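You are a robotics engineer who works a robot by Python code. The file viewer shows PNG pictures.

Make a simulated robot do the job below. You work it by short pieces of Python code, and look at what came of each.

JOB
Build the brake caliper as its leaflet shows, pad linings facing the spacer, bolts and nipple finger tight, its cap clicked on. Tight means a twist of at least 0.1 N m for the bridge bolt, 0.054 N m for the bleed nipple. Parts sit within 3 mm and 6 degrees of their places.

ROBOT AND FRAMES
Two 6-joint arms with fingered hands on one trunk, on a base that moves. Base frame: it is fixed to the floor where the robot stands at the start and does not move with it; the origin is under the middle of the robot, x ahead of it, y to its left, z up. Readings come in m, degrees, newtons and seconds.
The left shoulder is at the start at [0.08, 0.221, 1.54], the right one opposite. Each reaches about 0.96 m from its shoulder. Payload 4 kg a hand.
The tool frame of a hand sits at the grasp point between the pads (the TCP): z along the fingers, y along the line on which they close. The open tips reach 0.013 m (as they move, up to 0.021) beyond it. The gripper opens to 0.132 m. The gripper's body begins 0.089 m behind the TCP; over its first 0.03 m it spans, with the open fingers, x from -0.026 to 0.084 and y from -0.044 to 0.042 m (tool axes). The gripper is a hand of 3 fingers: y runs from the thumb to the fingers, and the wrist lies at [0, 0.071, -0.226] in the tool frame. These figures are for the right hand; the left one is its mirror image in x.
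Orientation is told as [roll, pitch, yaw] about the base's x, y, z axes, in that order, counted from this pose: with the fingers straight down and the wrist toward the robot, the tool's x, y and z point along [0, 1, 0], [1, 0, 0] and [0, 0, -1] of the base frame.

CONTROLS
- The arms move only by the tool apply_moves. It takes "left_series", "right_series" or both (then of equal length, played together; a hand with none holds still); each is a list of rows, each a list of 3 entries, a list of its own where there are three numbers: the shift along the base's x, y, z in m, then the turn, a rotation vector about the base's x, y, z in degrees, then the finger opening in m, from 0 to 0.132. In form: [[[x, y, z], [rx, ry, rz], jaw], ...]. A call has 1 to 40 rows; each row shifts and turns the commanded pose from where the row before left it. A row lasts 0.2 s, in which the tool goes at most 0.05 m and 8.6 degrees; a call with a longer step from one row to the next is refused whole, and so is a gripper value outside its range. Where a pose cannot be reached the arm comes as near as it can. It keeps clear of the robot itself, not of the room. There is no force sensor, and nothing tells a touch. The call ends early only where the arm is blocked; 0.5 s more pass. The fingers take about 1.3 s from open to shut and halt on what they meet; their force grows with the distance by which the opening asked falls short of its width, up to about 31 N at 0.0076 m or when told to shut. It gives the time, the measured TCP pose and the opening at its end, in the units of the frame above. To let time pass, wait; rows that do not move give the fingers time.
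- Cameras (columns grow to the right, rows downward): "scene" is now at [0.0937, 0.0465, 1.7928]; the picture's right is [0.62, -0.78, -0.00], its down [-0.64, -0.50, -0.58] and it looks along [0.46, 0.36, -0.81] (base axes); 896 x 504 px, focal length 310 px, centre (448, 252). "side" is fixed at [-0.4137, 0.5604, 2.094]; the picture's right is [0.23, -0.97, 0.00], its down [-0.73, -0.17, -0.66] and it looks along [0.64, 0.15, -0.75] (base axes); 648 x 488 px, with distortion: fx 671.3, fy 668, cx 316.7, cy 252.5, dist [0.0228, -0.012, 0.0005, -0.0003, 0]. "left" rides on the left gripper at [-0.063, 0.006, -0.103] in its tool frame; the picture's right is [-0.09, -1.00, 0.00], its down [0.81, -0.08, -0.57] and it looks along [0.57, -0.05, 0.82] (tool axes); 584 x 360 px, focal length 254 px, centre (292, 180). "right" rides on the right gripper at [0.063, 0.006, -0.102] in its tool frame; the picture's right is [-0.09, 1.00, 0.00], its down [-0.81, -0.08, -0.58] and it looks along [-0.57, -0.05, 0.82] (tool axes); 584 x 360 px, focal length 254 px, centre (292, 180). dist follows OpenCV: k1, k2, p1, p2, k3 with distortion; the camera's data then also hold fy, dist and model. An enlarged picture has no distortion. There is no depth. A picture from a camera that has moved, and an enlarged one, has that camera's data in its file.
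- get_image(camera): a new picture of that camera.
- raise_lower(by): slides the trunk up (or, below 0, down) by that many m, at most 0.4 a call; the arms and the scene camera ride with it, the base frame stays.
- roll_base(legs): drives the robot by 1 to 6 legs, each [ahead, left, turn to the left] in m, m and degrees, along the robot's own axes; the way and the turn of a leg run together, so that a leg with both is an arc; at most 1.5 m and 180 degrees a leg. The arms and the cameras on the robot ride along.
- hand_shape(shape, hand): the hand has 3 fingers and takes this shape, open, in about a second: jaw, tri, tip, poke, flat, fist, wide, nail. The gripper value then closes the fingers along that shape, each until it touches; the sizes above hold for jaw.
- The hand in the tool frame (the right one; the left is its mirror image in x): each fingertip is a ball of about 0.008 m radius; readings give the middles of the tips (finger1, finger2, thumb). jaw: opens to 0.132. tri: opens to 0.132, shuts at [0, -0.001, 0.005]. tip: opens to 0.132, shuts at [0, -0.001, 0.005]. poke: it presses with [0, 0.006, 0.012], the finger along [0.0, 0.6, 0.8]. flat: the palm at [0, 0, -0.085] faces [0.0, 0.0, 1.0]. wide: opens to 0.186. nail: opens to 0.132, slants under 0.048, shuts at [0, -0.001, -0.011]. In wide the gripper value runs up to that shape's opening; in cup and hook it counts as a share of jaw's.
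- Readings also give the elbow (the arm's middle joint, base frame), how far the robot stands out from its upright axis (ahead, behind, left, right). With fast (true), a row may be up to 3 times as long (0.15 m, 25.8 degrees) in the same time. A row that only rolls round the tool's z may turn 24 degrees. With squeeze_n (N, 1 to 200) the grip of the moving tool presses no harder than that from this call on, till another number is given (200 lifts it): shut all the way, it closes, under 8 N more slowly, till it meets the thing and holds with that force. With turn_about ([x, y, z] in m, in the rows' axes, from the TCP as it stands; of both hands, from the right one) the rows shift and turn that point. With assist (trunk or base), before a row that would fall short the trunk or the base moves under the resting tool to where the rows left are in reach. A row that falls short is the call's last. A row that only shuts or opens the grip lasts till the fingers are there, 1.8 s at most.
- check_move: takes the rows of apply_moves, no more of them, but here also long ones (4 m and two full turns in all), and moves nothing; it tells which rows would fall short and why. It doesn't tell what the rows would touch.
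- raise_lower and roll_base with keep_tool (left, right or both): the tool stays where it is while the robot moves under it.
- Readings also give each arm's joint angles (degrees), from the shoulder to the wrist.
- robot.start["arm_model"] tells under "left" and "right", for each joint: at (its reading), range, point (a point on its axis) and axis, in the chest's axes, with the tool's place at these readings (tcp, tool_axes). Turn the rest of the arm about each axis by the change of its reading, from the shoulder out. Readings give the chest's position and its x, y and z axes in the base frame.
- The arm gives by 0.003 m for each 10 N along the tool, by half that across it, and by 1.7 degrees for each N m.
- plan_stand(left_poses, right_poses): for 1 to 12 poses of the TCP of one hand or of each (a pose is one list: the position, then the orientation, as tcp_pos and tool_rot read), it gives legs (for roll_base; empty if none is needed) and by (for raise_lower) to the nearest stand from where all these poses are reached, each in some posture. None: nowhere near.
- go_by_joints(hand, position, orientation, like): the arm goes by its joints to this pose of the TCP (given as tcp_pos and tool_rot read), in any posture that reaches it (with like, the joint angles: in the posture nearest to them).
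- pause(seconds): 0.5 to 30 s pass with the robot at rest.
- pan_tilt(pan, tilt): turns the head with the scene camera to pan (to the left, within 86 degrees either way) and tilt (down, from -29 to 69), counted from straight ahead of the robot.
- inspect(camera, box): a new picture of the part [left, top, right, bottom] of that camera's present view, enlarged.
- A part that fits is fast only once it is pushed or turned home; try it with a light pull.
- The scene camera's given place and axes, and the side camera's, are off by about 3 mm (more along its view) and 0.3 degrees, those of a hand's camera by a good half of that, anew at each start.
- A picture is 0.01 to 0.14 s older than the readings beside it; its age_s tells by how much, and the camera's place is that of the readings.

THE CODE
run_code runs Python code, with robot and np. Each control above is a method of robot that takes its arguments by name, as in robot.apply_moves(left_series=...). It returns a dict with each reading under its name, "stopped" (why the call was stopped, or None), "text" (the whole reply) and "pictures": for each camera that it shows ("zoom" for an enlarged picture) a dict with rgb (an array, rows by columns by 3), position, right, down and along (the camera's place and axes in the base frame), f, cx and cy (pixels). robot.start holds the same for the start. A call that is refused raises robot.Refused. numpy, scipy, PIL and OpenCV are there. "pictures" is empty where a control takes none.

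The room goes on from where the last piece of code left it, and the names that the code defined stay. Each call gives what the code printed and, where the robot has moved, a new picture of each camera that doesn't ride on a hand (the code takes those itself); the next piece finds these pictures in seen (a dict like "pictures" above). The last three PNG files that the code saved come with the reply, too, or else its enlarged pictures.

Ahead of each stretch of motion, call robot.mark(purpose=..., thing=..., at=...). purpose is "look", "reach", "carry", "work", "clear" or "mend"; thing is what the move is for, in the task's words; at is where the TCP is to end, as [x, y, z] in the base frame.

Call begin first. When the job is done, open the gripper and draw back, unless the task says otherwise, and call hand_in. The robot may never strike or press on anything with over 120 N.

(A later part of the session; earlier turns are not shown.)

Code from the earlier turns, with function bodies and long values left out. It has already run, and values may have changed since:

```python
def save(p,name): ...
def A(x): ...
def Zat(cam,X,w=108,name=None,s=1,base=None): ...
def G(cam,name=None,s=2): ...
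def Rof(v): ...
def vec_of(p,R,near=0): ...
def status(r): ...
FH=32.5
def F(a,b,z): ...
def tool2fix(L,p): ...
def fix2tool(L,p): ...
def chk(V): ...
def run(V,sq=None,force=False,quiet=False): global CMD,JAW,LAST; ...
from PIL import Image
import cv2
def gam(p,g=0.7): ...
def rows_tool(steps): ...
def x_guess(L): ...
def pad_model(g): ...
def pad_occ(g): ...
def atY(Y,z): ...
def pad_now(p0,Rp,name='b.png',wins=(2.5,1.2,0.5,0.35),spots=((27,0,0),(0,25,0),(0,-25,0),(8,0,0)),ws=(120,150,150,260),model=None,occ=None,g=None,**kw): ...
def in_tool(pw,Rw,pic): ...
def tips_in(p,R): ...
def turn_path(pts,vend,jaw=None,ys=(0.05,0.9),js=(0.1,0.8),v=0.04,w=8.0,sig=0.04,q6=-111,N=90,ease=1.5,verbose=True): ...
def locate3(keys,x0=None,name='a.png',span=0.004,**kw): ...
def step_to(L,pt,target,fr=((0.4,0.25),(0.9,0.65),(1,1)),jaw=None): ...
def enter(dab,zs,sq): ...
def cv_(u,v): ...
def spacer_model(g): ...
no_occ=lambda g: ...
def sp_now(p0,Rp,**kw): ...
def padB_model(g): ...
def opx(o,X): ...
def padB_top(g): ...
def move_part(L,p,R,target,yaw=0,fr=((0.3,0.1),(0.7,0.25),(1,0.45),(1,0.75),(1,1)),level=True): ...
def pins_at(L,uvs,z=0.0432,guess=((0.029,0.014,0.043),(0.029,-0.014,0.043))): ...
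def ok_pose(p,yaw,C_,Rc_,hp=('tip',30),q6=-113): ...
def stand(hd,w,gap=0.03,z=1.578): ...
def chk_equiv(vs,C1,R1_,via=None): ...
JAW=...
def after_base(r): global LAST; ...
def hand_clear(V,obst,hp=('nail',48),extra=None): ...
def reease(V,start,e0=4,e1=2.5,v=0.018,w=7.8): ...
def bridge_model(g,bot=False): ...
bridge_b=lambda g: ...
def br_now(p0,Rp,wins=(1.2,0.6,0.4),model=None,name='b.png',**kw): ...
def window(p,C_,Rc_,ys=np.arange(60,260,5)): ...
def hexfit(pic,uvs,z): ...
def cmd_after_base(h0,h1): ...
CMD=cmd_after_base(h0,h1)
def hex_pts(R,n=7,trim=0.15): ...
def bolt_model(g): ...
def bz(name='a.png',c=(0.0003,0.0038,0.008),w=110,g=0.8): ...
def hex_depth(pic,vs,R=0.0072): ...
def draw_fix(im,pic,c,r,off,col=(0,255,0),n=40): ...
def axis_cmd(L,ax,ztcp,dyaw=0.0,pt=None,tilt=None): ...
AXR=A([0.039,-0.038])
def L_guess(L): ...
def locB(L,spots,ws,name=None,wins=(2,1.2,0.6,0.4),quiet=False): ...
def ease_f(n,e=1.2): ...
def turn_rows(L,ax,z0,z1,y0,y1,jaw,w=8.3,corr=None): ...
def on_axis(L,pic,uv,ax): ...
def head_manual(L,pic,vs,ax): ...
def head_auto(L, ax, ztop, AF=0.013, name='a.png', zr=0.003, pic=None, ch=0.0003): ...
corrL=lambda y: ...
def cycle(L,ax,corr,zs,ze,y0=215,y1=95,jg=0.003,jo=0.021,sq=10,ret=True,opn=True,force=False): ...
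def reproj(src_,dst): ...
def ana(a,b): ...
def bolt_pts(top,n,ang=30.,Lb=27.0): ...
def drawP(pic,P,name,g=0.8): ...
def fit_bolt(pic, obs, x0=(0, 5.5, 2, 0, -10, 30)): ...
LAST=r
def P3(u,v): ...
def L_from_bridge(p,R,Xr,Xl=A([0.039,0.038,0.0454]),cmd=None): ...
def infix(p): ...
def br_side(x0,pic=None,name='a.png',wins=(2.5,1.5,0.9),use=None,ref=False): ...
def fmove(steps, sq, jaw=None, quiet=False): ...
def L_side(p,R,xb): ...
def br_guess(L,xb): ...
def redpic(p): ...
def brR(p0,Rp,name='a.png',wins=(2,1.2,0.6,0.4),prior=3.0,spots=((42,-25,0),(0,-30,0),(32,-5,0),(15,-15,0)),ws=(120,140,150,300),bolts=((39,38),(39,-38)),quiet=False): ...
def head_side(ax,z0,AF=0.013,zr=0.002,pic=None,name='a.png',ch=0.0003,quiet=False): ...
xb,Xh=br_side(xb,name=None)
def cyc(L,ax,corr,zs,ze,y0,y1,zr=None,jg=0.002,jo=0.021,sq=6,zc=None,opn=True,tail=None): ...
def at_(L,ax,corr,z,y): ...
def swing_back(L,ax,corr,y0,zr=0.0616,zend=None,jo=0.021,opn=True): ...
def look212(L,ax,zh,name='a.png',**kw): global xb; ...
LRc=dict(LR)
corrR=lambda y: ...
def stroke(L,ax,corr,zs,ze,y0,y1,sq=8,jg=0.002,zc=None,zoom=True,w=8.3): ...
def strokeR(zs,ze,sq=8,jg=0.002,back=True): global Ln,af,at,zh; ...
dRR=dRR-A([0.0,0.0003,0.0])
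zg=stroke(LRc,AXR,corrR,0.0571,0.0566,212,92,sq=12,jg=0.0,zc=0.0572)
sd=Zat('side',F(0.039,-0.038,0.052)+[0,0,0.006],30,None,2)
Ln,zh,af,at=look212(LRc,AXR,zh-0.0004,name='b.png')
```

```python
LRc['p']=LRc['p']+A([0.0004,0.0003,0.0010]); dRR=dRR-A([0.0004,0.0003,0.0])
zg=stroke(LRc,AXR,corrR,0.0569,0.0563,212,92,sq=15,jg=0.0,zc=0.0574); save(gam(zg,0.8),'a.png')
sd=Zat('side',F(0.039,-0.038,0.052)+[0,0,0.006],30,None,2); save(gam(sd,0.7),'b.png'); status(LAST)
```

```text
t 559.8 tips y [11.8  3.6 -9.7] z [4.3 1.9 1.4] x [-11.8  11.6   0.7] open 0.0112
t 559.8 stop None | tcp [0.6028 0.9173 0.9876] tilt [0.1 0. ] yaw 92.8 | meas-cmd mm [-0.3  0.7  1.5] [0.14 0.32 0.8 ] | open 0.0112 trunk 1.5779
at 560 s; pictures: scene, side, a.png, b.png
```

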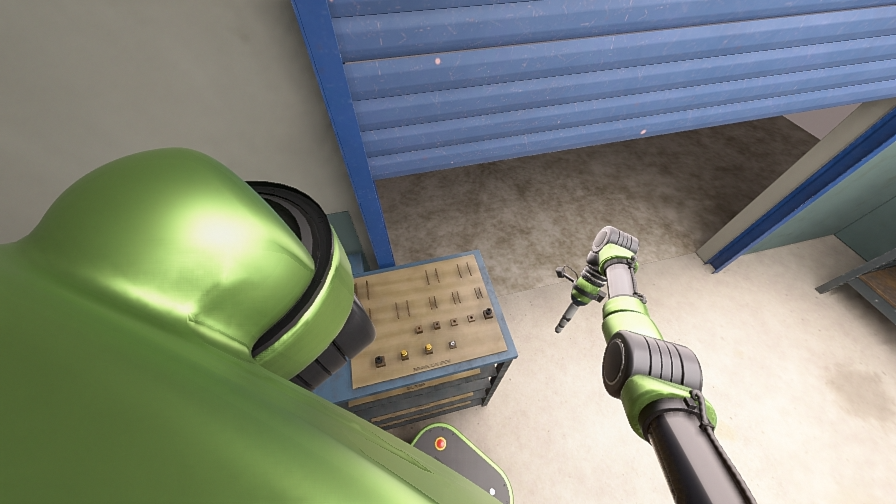

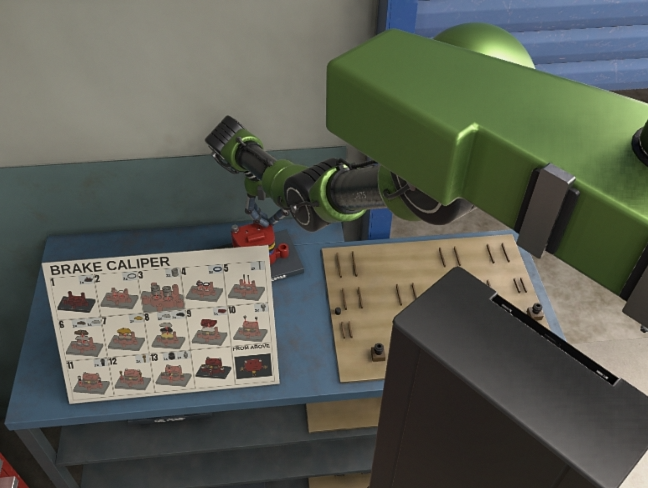

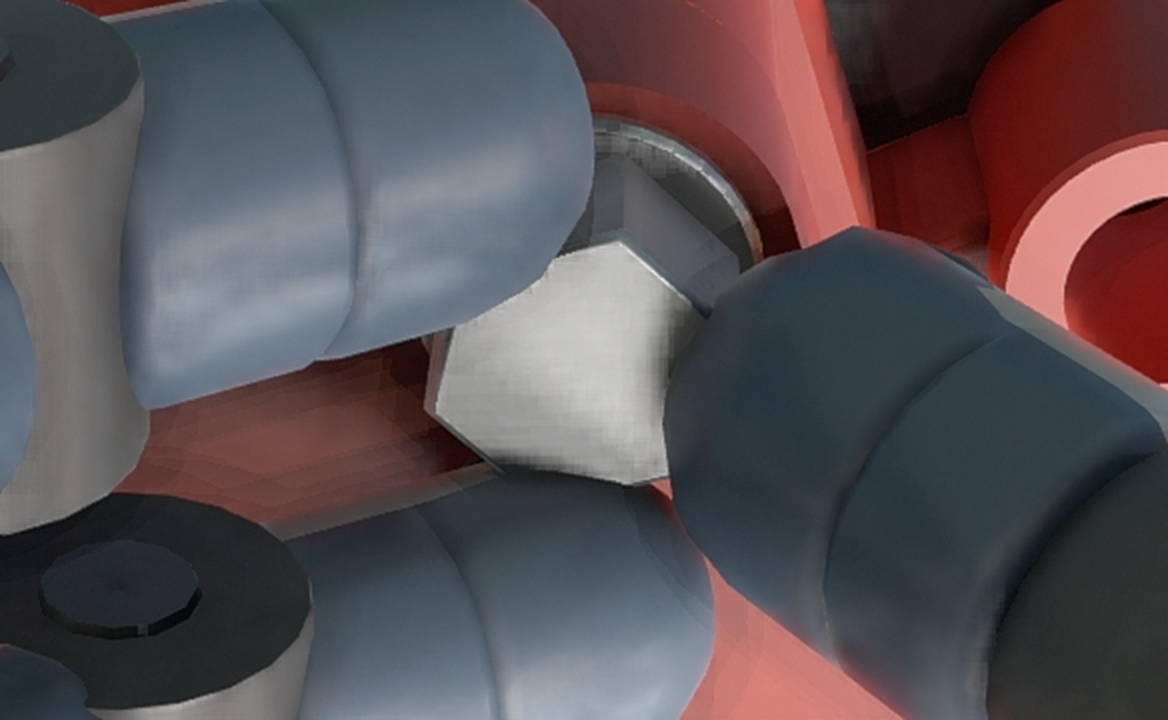

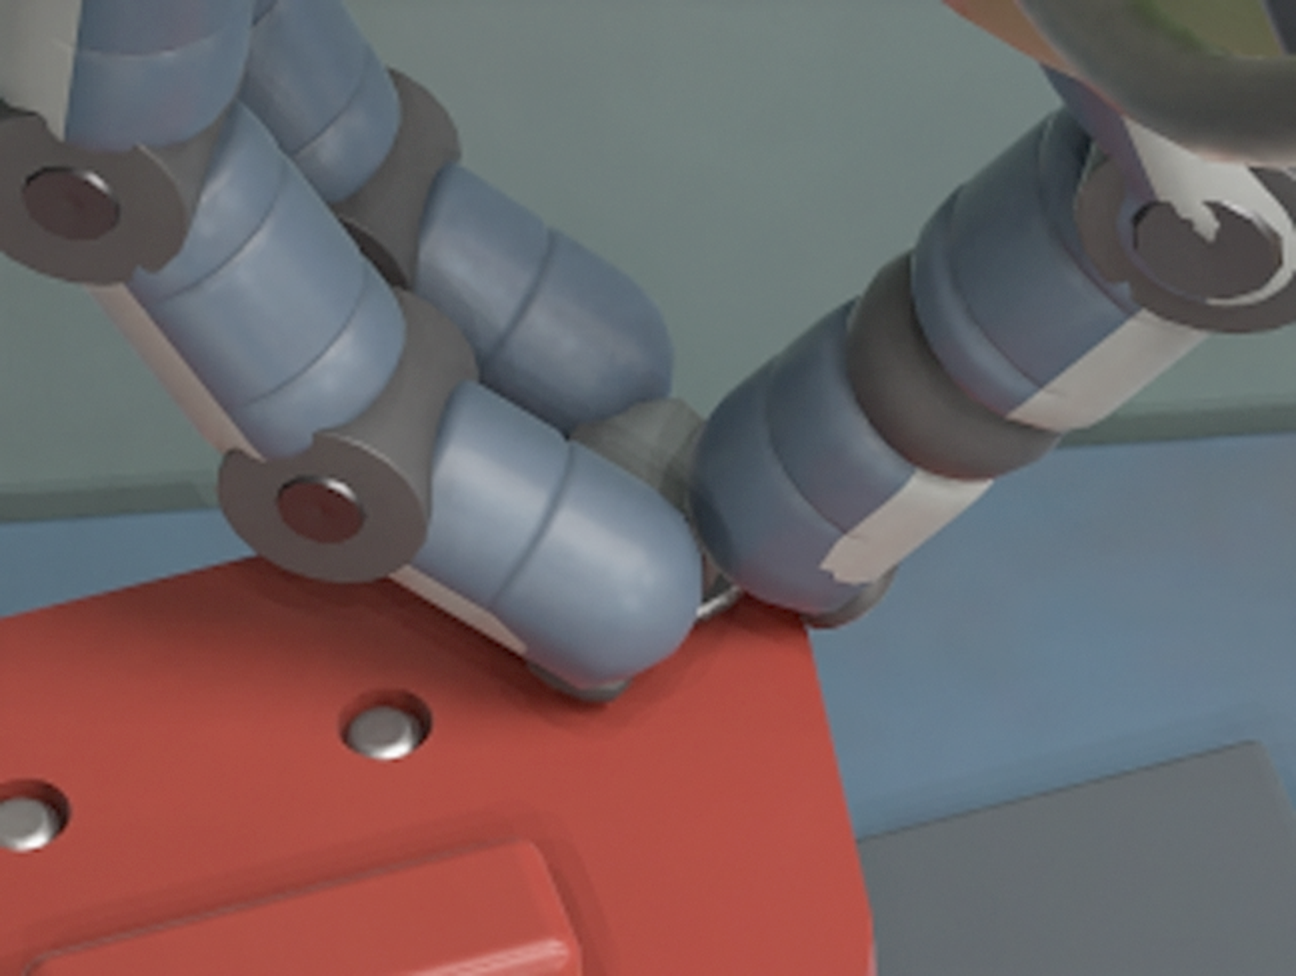

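```python
run(np.array([np.r_[CMD,0.011],np.r_[at_(LRc,AXR,corrR,0.0597,92),0.021]]),quiet=True,force=True); status(LAST); print(LAST['left_fingertips'])
_,_,I2=head_side(AXR,0.0547,name=None,zr=0.0015); Image.fromarray(cv2.resize(I2,(1296,976))).save('a.png')
p9,R9=brR(*br_guess(LRc,xb),spots=((42,-38,0),(5,-35,0),(-10,0,0),(15,-25,0)),ws=(110,130,150,300),prior=5.0,name=None); L9=L_side(p9,R9,xb)
Lg=L_guess(LRc); print(vec_of(L9['p']*1000,L9['R'],CMD[5]-FH).round(2),'guess',vec_of(Lg['p']*1000,Lg['R'],CMD[5]-FH).round(2))
head_auto(L9,AXR,0.055,name='b.png',zr=0.0015)
```

```text
t 561.0 stop None | tcp [0.6031 0.9154 0.9869] tilt [-0.21  0.29] yaw 92.6 | meas-cmd mm [ 0.  -1.2 -2.6] [-0.17  0.6   0.6 ] | open 0.0217 trunk 1.5786
[[-0.0118, 0.0179, 0.0036], [0.012, 0.0093, 0.0018], [0.0003, -0.0143, 0.0017]]
side: top z 54.66 db -0.09 flat 50.7 score 3.03
part at [52.92 18.19 13.42] a [-0.8716  0.4894 -0.0288] up [ 0.0176 -0.0274 -0.9995] n 124 inl 85 med 0.056 g [18.8  24.15  1.88  9.97  4.45  3.53 12.  ]
[ 36.3  -41.97  58.33  -0.87   0.51  60.56] guess [ 37.95 -42.17  60.63   0.     0.    59.36]
top z 53.9 side 0.37 scale 0.991 flat in tool 38.4 in fixture 52.2 tool [-0.4   5.23  4.34] score 5.78
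at 561 s; pictures: scene, side, a.png, b.png
```

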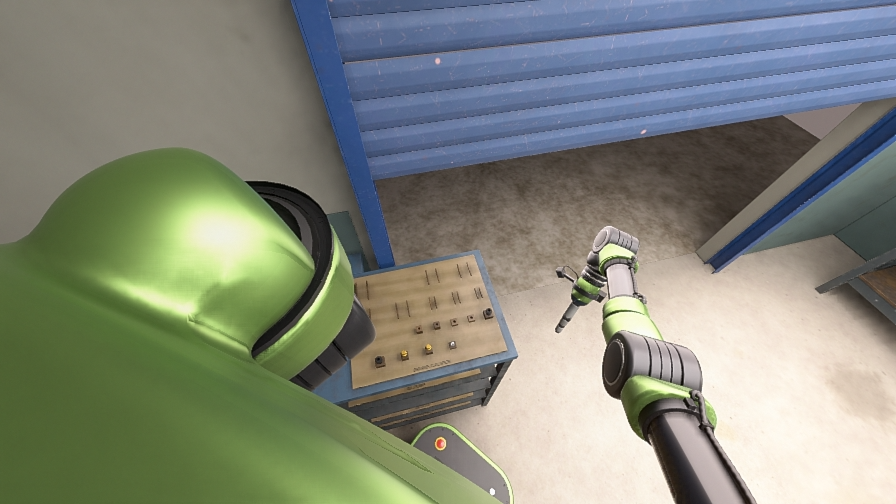

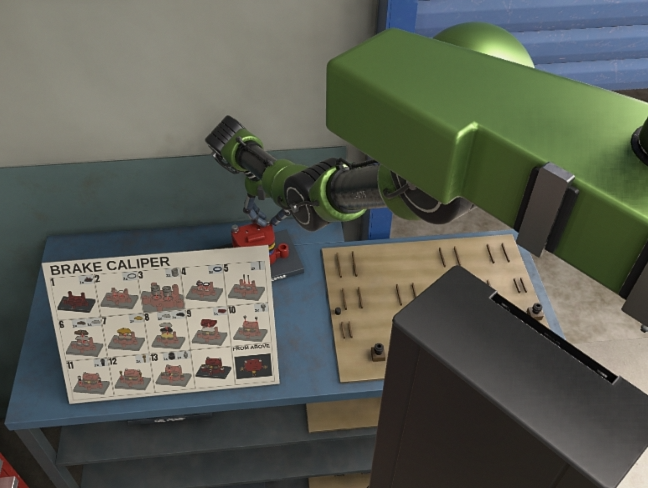

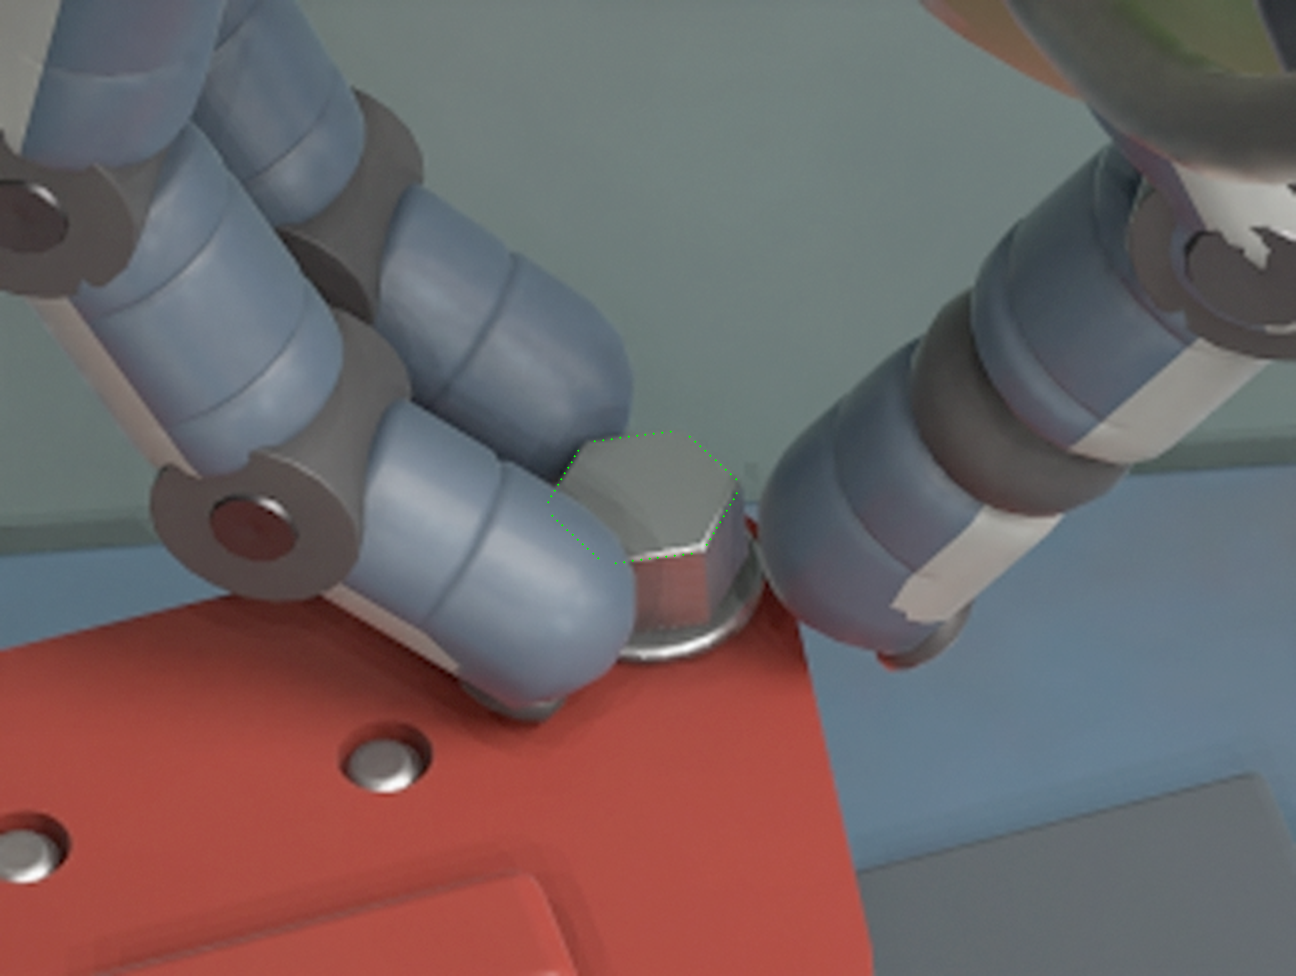

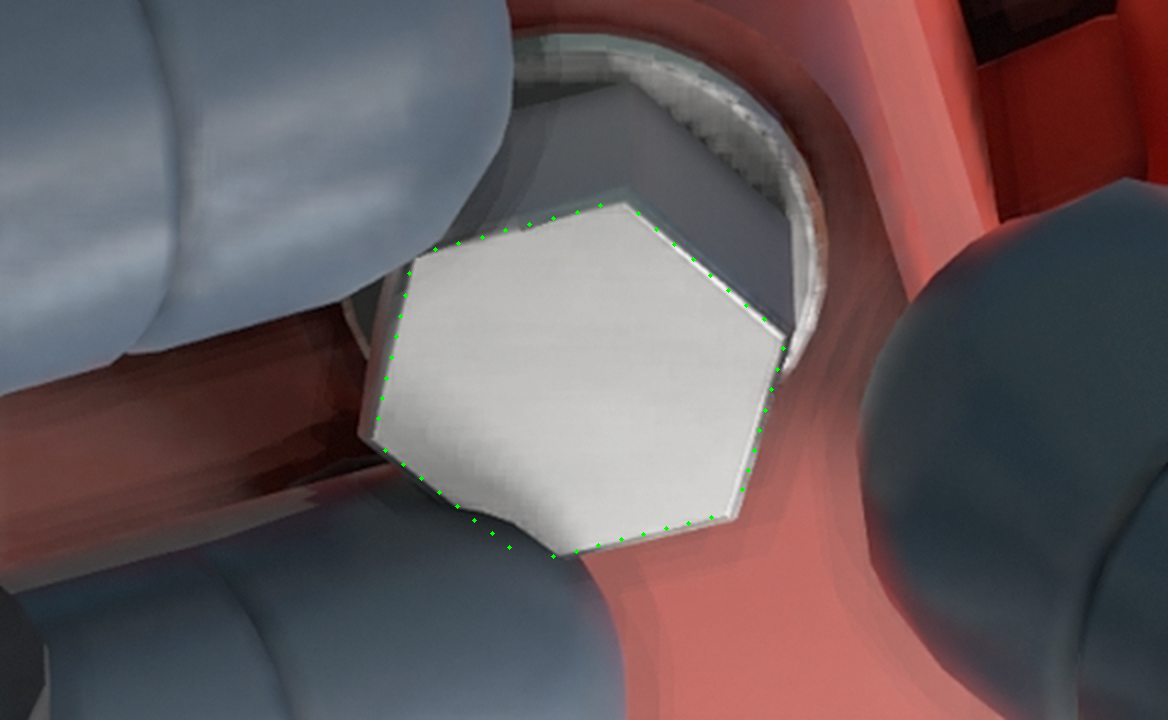

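```python
LRc['p']=LRc['p']+A([0,0,0.0013])
# at the 92 end the head sat about 1.2 mm toward -x of the tool: shift that end
xdir=A([-np.sin(np.radians(59.4)),np.cos(np.radians(59.4)),0]); dRR=dRR+0.0010*xdir
V=np.vstack([[np.r_[at_(LRc,AXR,corrR,0.0615,92),0.028]],turn_rows(LRc,AXR,0.0617,0.0612,92,146,0.028,corr=corrR)]); V[-2,6]=0.024; V[-1,6]=0.019
print(chk(V)); run(V,quiet=True,force=True); status(LAST); print(LAST['left_fingertips'])
z9=bz('a.png'); b=G('left','b.png',2)
zh_,af,at=head_auto(L_guess(LRc),AXR,0.055,name='c.png',zr=0.002)
```

```text
ok
t 563.5 stop None | tcp [0.6076 0.9172 0.9883] tilt [-0.06 -0.08] yaw 145.8 | meas-cmd mm [ 0.5 -1.2 -1. ] [-0.29  0.13 -0.2 ] | open 0.0216 trunk 1.5782
[[-0.0129, 0.0132, 0.0035], [0.0115, 0.0161, 0.0031], [0.0002, -0.0131, 0.0008]]
top z 56.43 side 0.12 scale 0.996 flat in tool 32.2 in fixture 51.1 tool [1.11 5.82 5.28] score 7.41
at 563 s; pictures: scene, side, a.png, b.png, c.png
```

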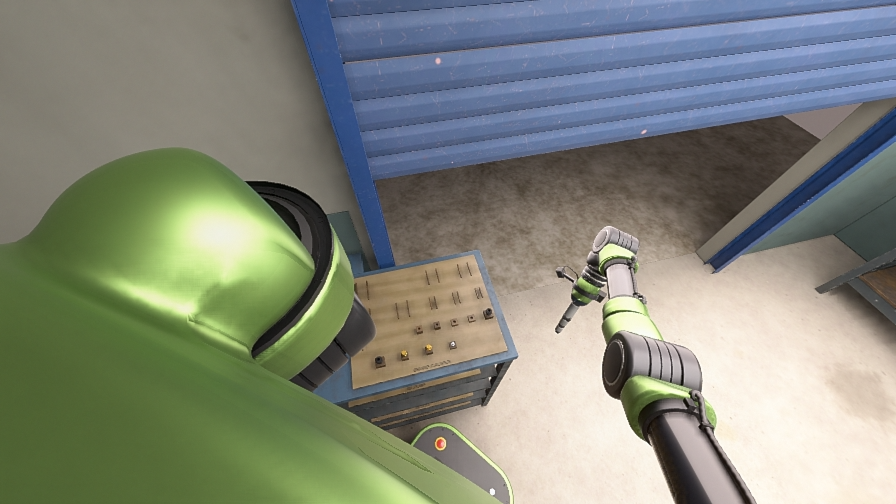

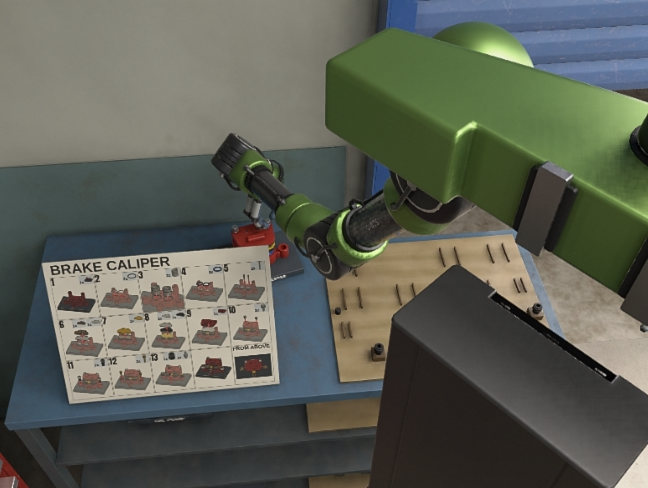

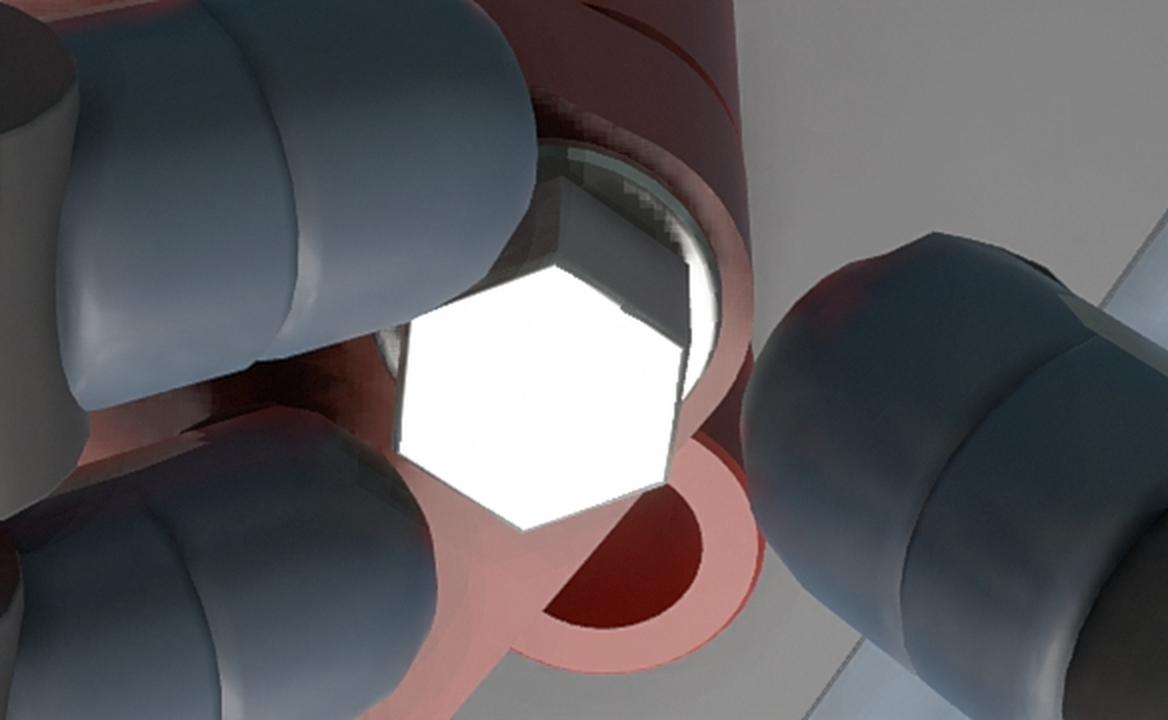

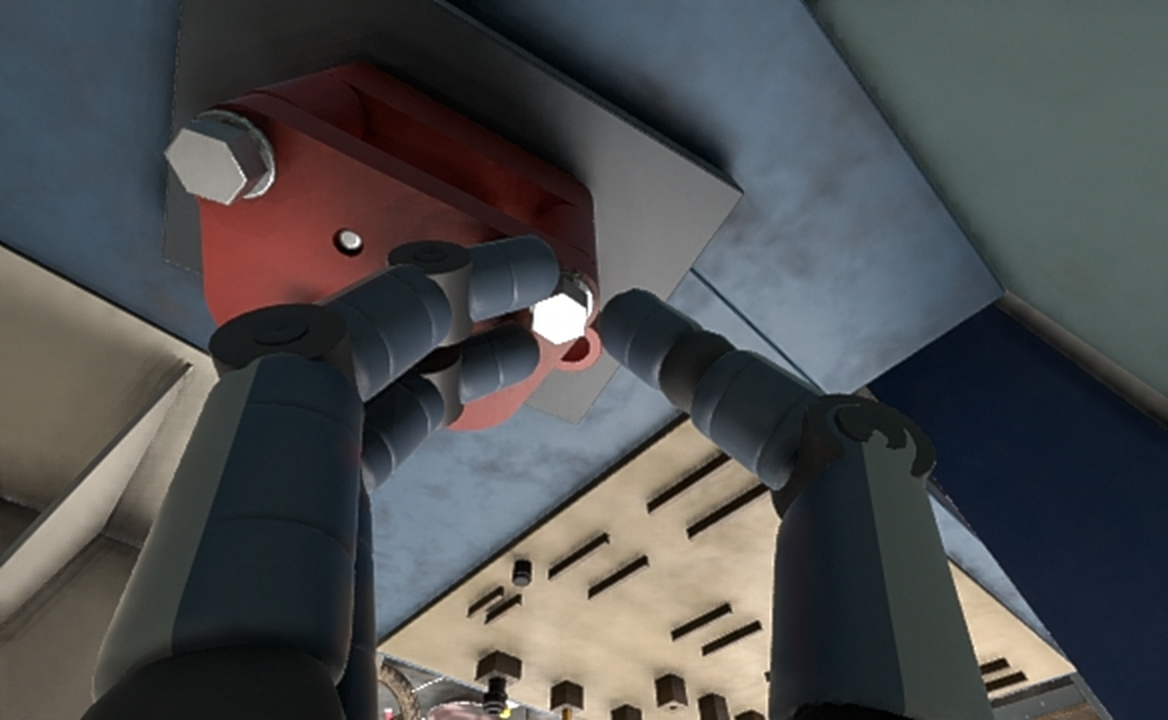

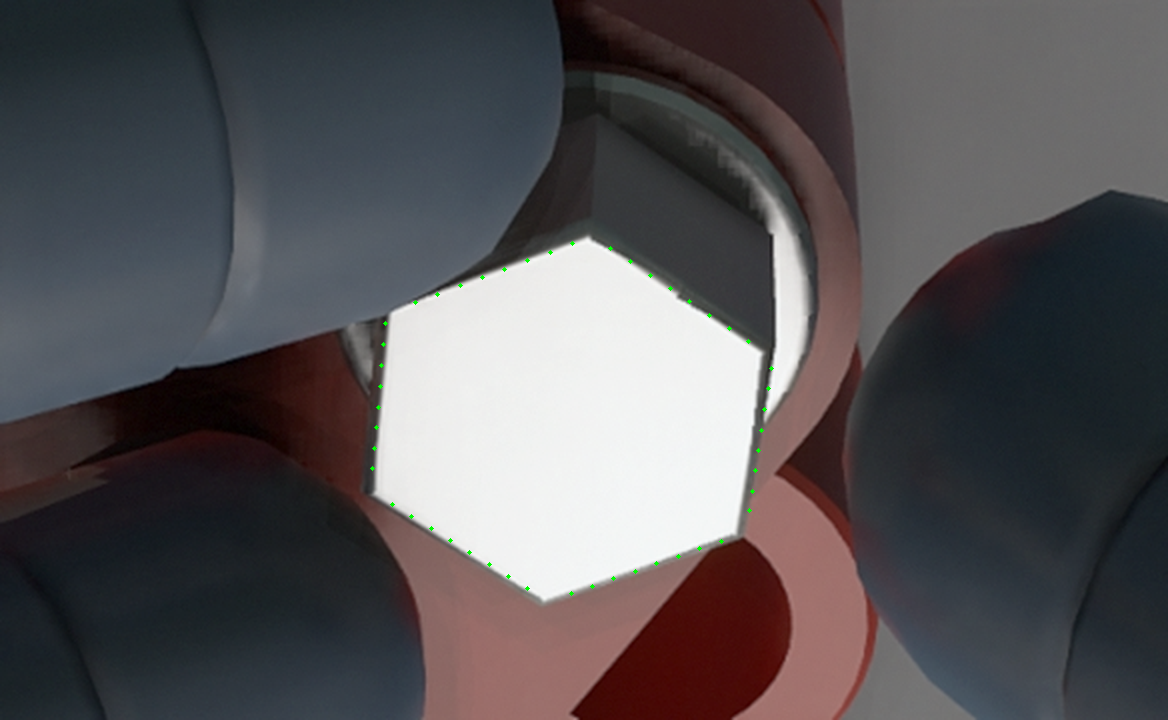

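```python
p9,R9=brR(*br_guess(LRc,xb),spots=((42,-35,0),(0,-35,0),(35,15,0),(25,-5,0)),ws=(120,130,170,320),prior=5.0,wins=(3.5,2.5,1.5,0.8,0.4)); L9=L_side(p9,R9,xb)
Lg=L_guess(LRc); print(vec_of(L9['p']*1000,L9['R'],CMD[5]-FH).round(2),'guess',vec_of(Lg['p']*1000,Lg['R'],CMD[5]-FH).round(2))
head_auto(L9,AXR,0.055,name=None,zr=0.0015)
r=robot.pause(seconds=0.5); LAST=r; status(r); print(r['left_fingertips'])
```

```text
part at [20.87 56.4  12.54] a [-0.9138 -0.4056 -0.0199] up [ 0.0182  0.0081 -0.9998] n 161 inl 101 med 0.083 g [18.8  24.15  1.88  9.97  4.45  3.53 12.  ]
[ 40.91 -43.48  57.15   0.    -0.01 113.83] guess [ 42.28 -42.8   61.71   0.     0.   113.36]
top z 54.54 side 0.06 scale 0.972 flat in tool 32.4 in fixture 51.4 tool [-0.47  5.84  2.61] score 7.5
t 564.0 stop None | tcp [0.6088 0.9185 0.988 ] tilt [-0.11 -0.17] yaw 145.8 | meas-cmd mm [ 1.7  0.1 -1.3] [-0.34  0.05 -0.2 ] | open 0.0193 trunk 1.5782
[[-0.0118, 0.0152, 0.0038], [0.0122, 0.015, 0.004], [0.0003, -0.0158, 0.0029]]
at 564 s; pictures: scene, side, a.png
```

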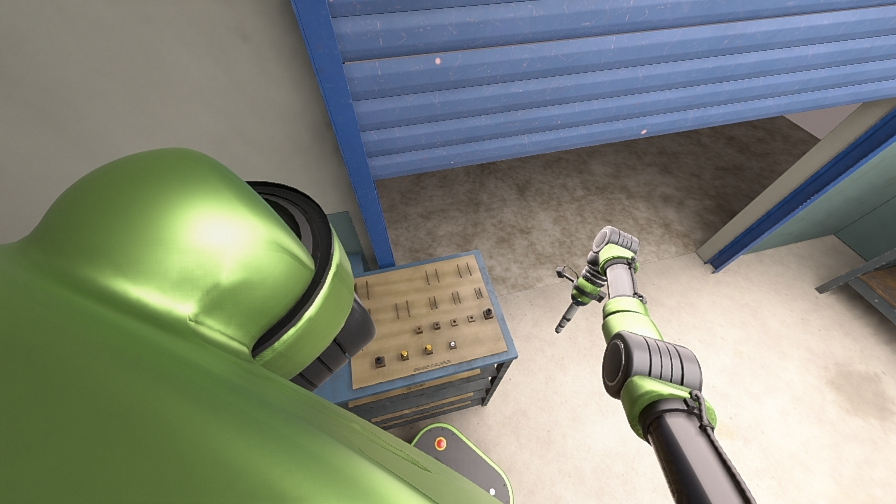

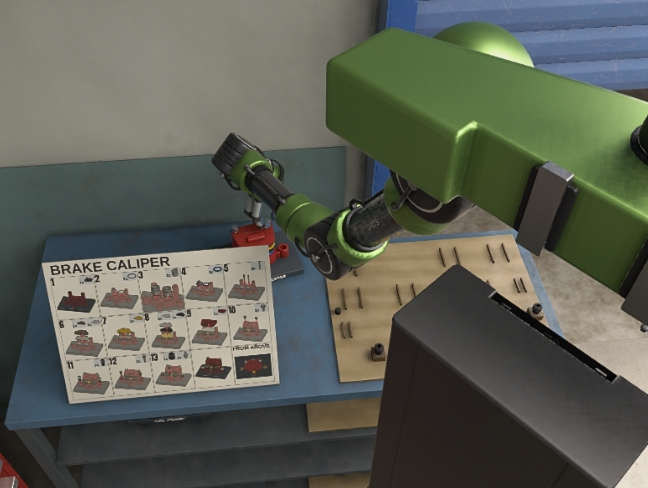

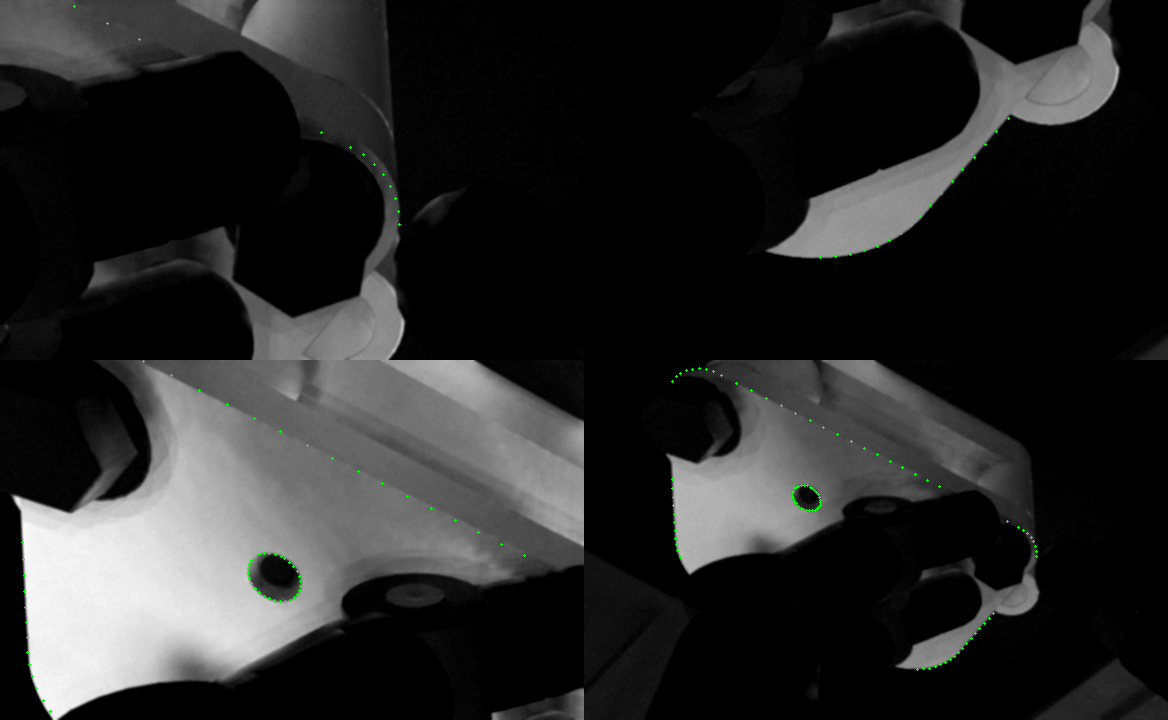

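```python
V=rows_tool([(-0.3,0.6,0.5,0.012),(-0.3,0.6,1.0,0.005),(-0.3,0.6,1.0,0.0),(-0.3,0.6,1.0,0.0)])
r=run(V,sq=28,force=True); print(LAST['left_fingertips']); z9=bz('a.png')
sd=Zat('side',F(0.039,-0.038,0.052)+[0,0,0.006],30,None,2); save(gam(sd,0.7),'b.png')
p9,R9=brR(p9-A([-0.0003,0.0006,0.0007]),R9,spots=((42,-35,0),(0,-35,0),(35,15,0),(25,-5,0)),ws=(120,130,170,320),prior=5.0,wins=(2.5,1.5,0.8,0.4),name=None); L9=L_side(p9,R9,xb)
print(vec_of(L9['p']*1000,L9['R'],CMD[5]-FH).round(2),(fix2tool(L9,[0.039,-0.038,0.055])*1000).round(2))
```

```text
t 565.8 stop None | tcp [0.608  0.9186 0.9888] tilt [-0.2  -0.11] yaw 145.7 | meas-cmd mm [ 1.3 -0.4  0.5] [-0.43  0.11 -0.3 ] | open 0.0115 trunk 1.5789
[[-0.0113, 0.012, 0.0037], [0.0121, 0.0106, 0.0037], [-0.0003, -0.0019, -0.0028]]
part at [20.61 55.92 13.57] a [-0.9173 -0.3979 -0.0165] up [ 0.0182 -0.0004 -0.9998] n 134 inl 102 med 0.054 g [18.8  24.15  1.88  9.97  4.45  3.53 12.  ]
[ 40.06 -43.4   58.64  -0.44  -0.2  113.33] [-1.17  5.41  3.59]
at 566 s; pictures: scene, side, a.png, b.png
```

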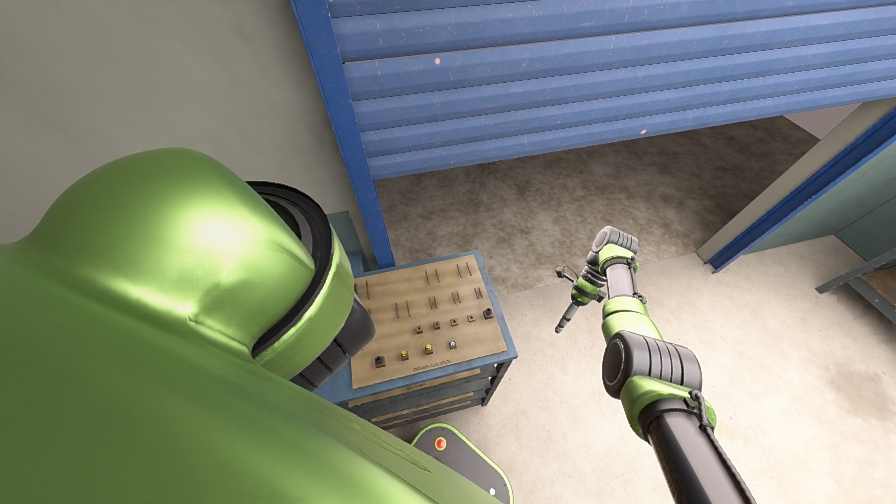

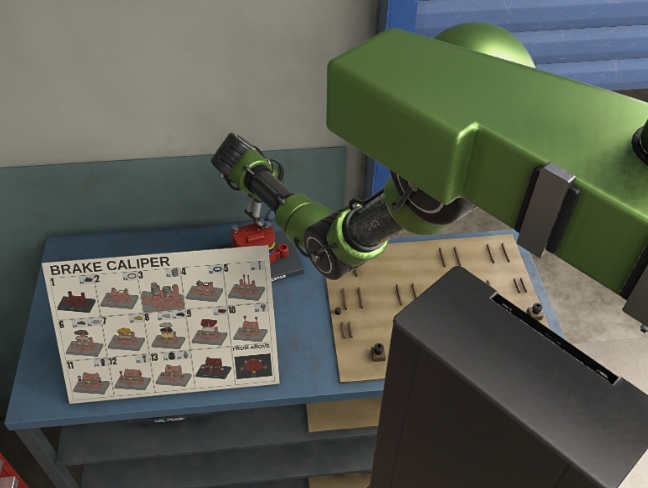

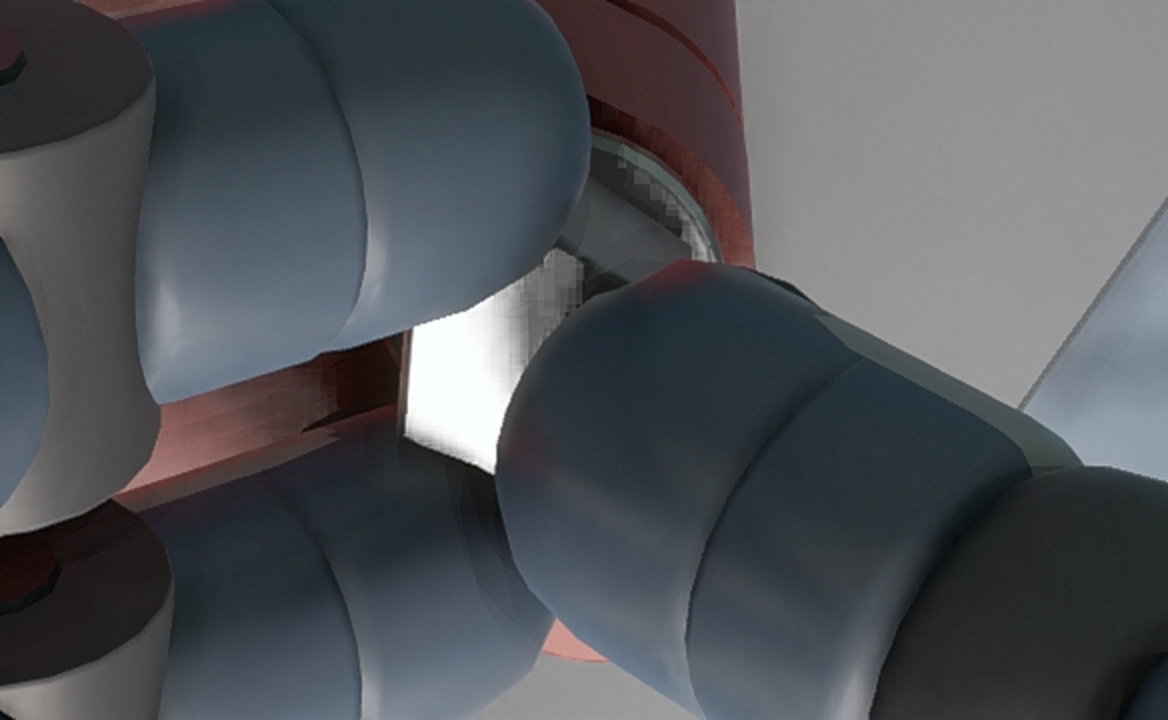

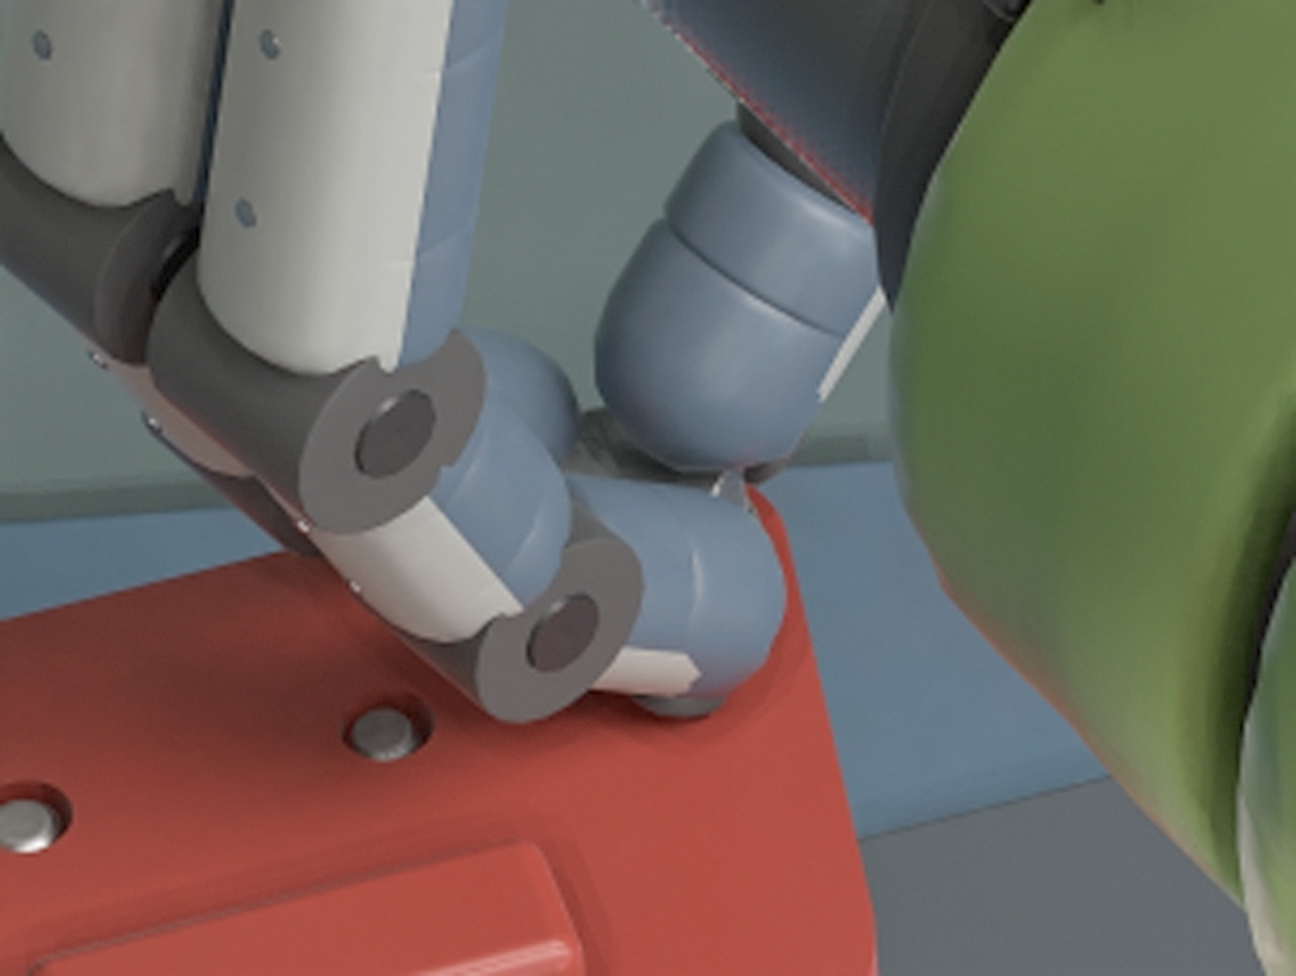

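```python
SP146=dict(spots=((42,-35,0),(0,-35,0),(35,15,0),(25,-5,0)),ws=(120,130,170,320),prior=3.0)
def where(sp=SP146,wins=(3,2,1.2,0.7,0.4),name=None,ax=AXR,zt=0.055):
    global p9,R9,L9,c9
    dR=Rof(CMD).T@Rof(c9); p0=Rof(CMD).T@(c9[:3]+Rof(c9)@p9-CMD[:3])
    p9,R9=brR(p0,dR@R9,wins=wins,name=name,**sp); L9=L_side(p9,R9,xb); c9=CMD.copy(); ft=np.array(LAST['left_fingertips'])+[0.0004,0.0013,0]
    print('tool',vec_of(L9['p']*1000,L9['R'],CMD[5]-FH).round(2),'head in tool',(fix2tool(L9,np.r_[ax,zt])*1000).round(2),'open',LAST['left_opening'])
    for f in ft:
        X=tool2fix(L9,f); d=X[:2]-ax; print('   tip',(f*1000).round(1),'r',round(np.hypot(*d)*1000,1),'dir',round(np.degrees(np.arctan2(d[1],d[0]))%360),'z',round(X[2]*1000,1))
c9=CMD.copy()
V=rows_tool([(-0.4,0,0,0.012),(-0.8,0,0,0.020),(-0.8,0,0,0.020)])
r=run(V,sq=8,force=True); z9=bz('a.png'); where()
head_auto(L9,AXR,0.055,name=None,zr=0.0015); xb2,_=br_side(xb,name='b.png')
```

```text
t 567.4 stop None | tcp [0.6101 0.9194 0.9882] tilt [-0.14 -0.03] yaw 145.7 | meas-cmd mm [ 2.9 -0.3 -0.1] [-0.37  0.19 -0.3 ] | open 0.0206 trunk 1.5782
part at [21.67 57.   13.81] a [-0.9195 -0.393   0.002 ] up [-0.0001 -0.0048 -1.    ] n 152 inl 119 med 0.048 g [18.8  24.15  1.88  9.97  4.45  3.53 12.  ]
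tool [ 40.96 -44.24  59.53  -0.25  -1.26 113.04] head in tool [-0.55  6.56  4.46] open 0.0206
   tip [-12.7  17.    4.2] r 16.0 dir 64 z 55.4
   tip [12.5 20.   5.3] r 18.7 dir 157 z 53.8
   tip [  0.2 -17.5   3.8] r 24.1 dir 291 z 56.0
top z 56.75 side 0.14 scale 0.961 flat in tool 31.7 in fixture 51.3 tool [-0.58  6.69  2.71] score 7.48
bridge [-0.75 -0.97  0.85] holes [37.78 37.71 45.38] [ 38.9  -38.28  45.38] n 87 med 0.209
at 567 s; pictures: scene, side, a.png, b.png
```

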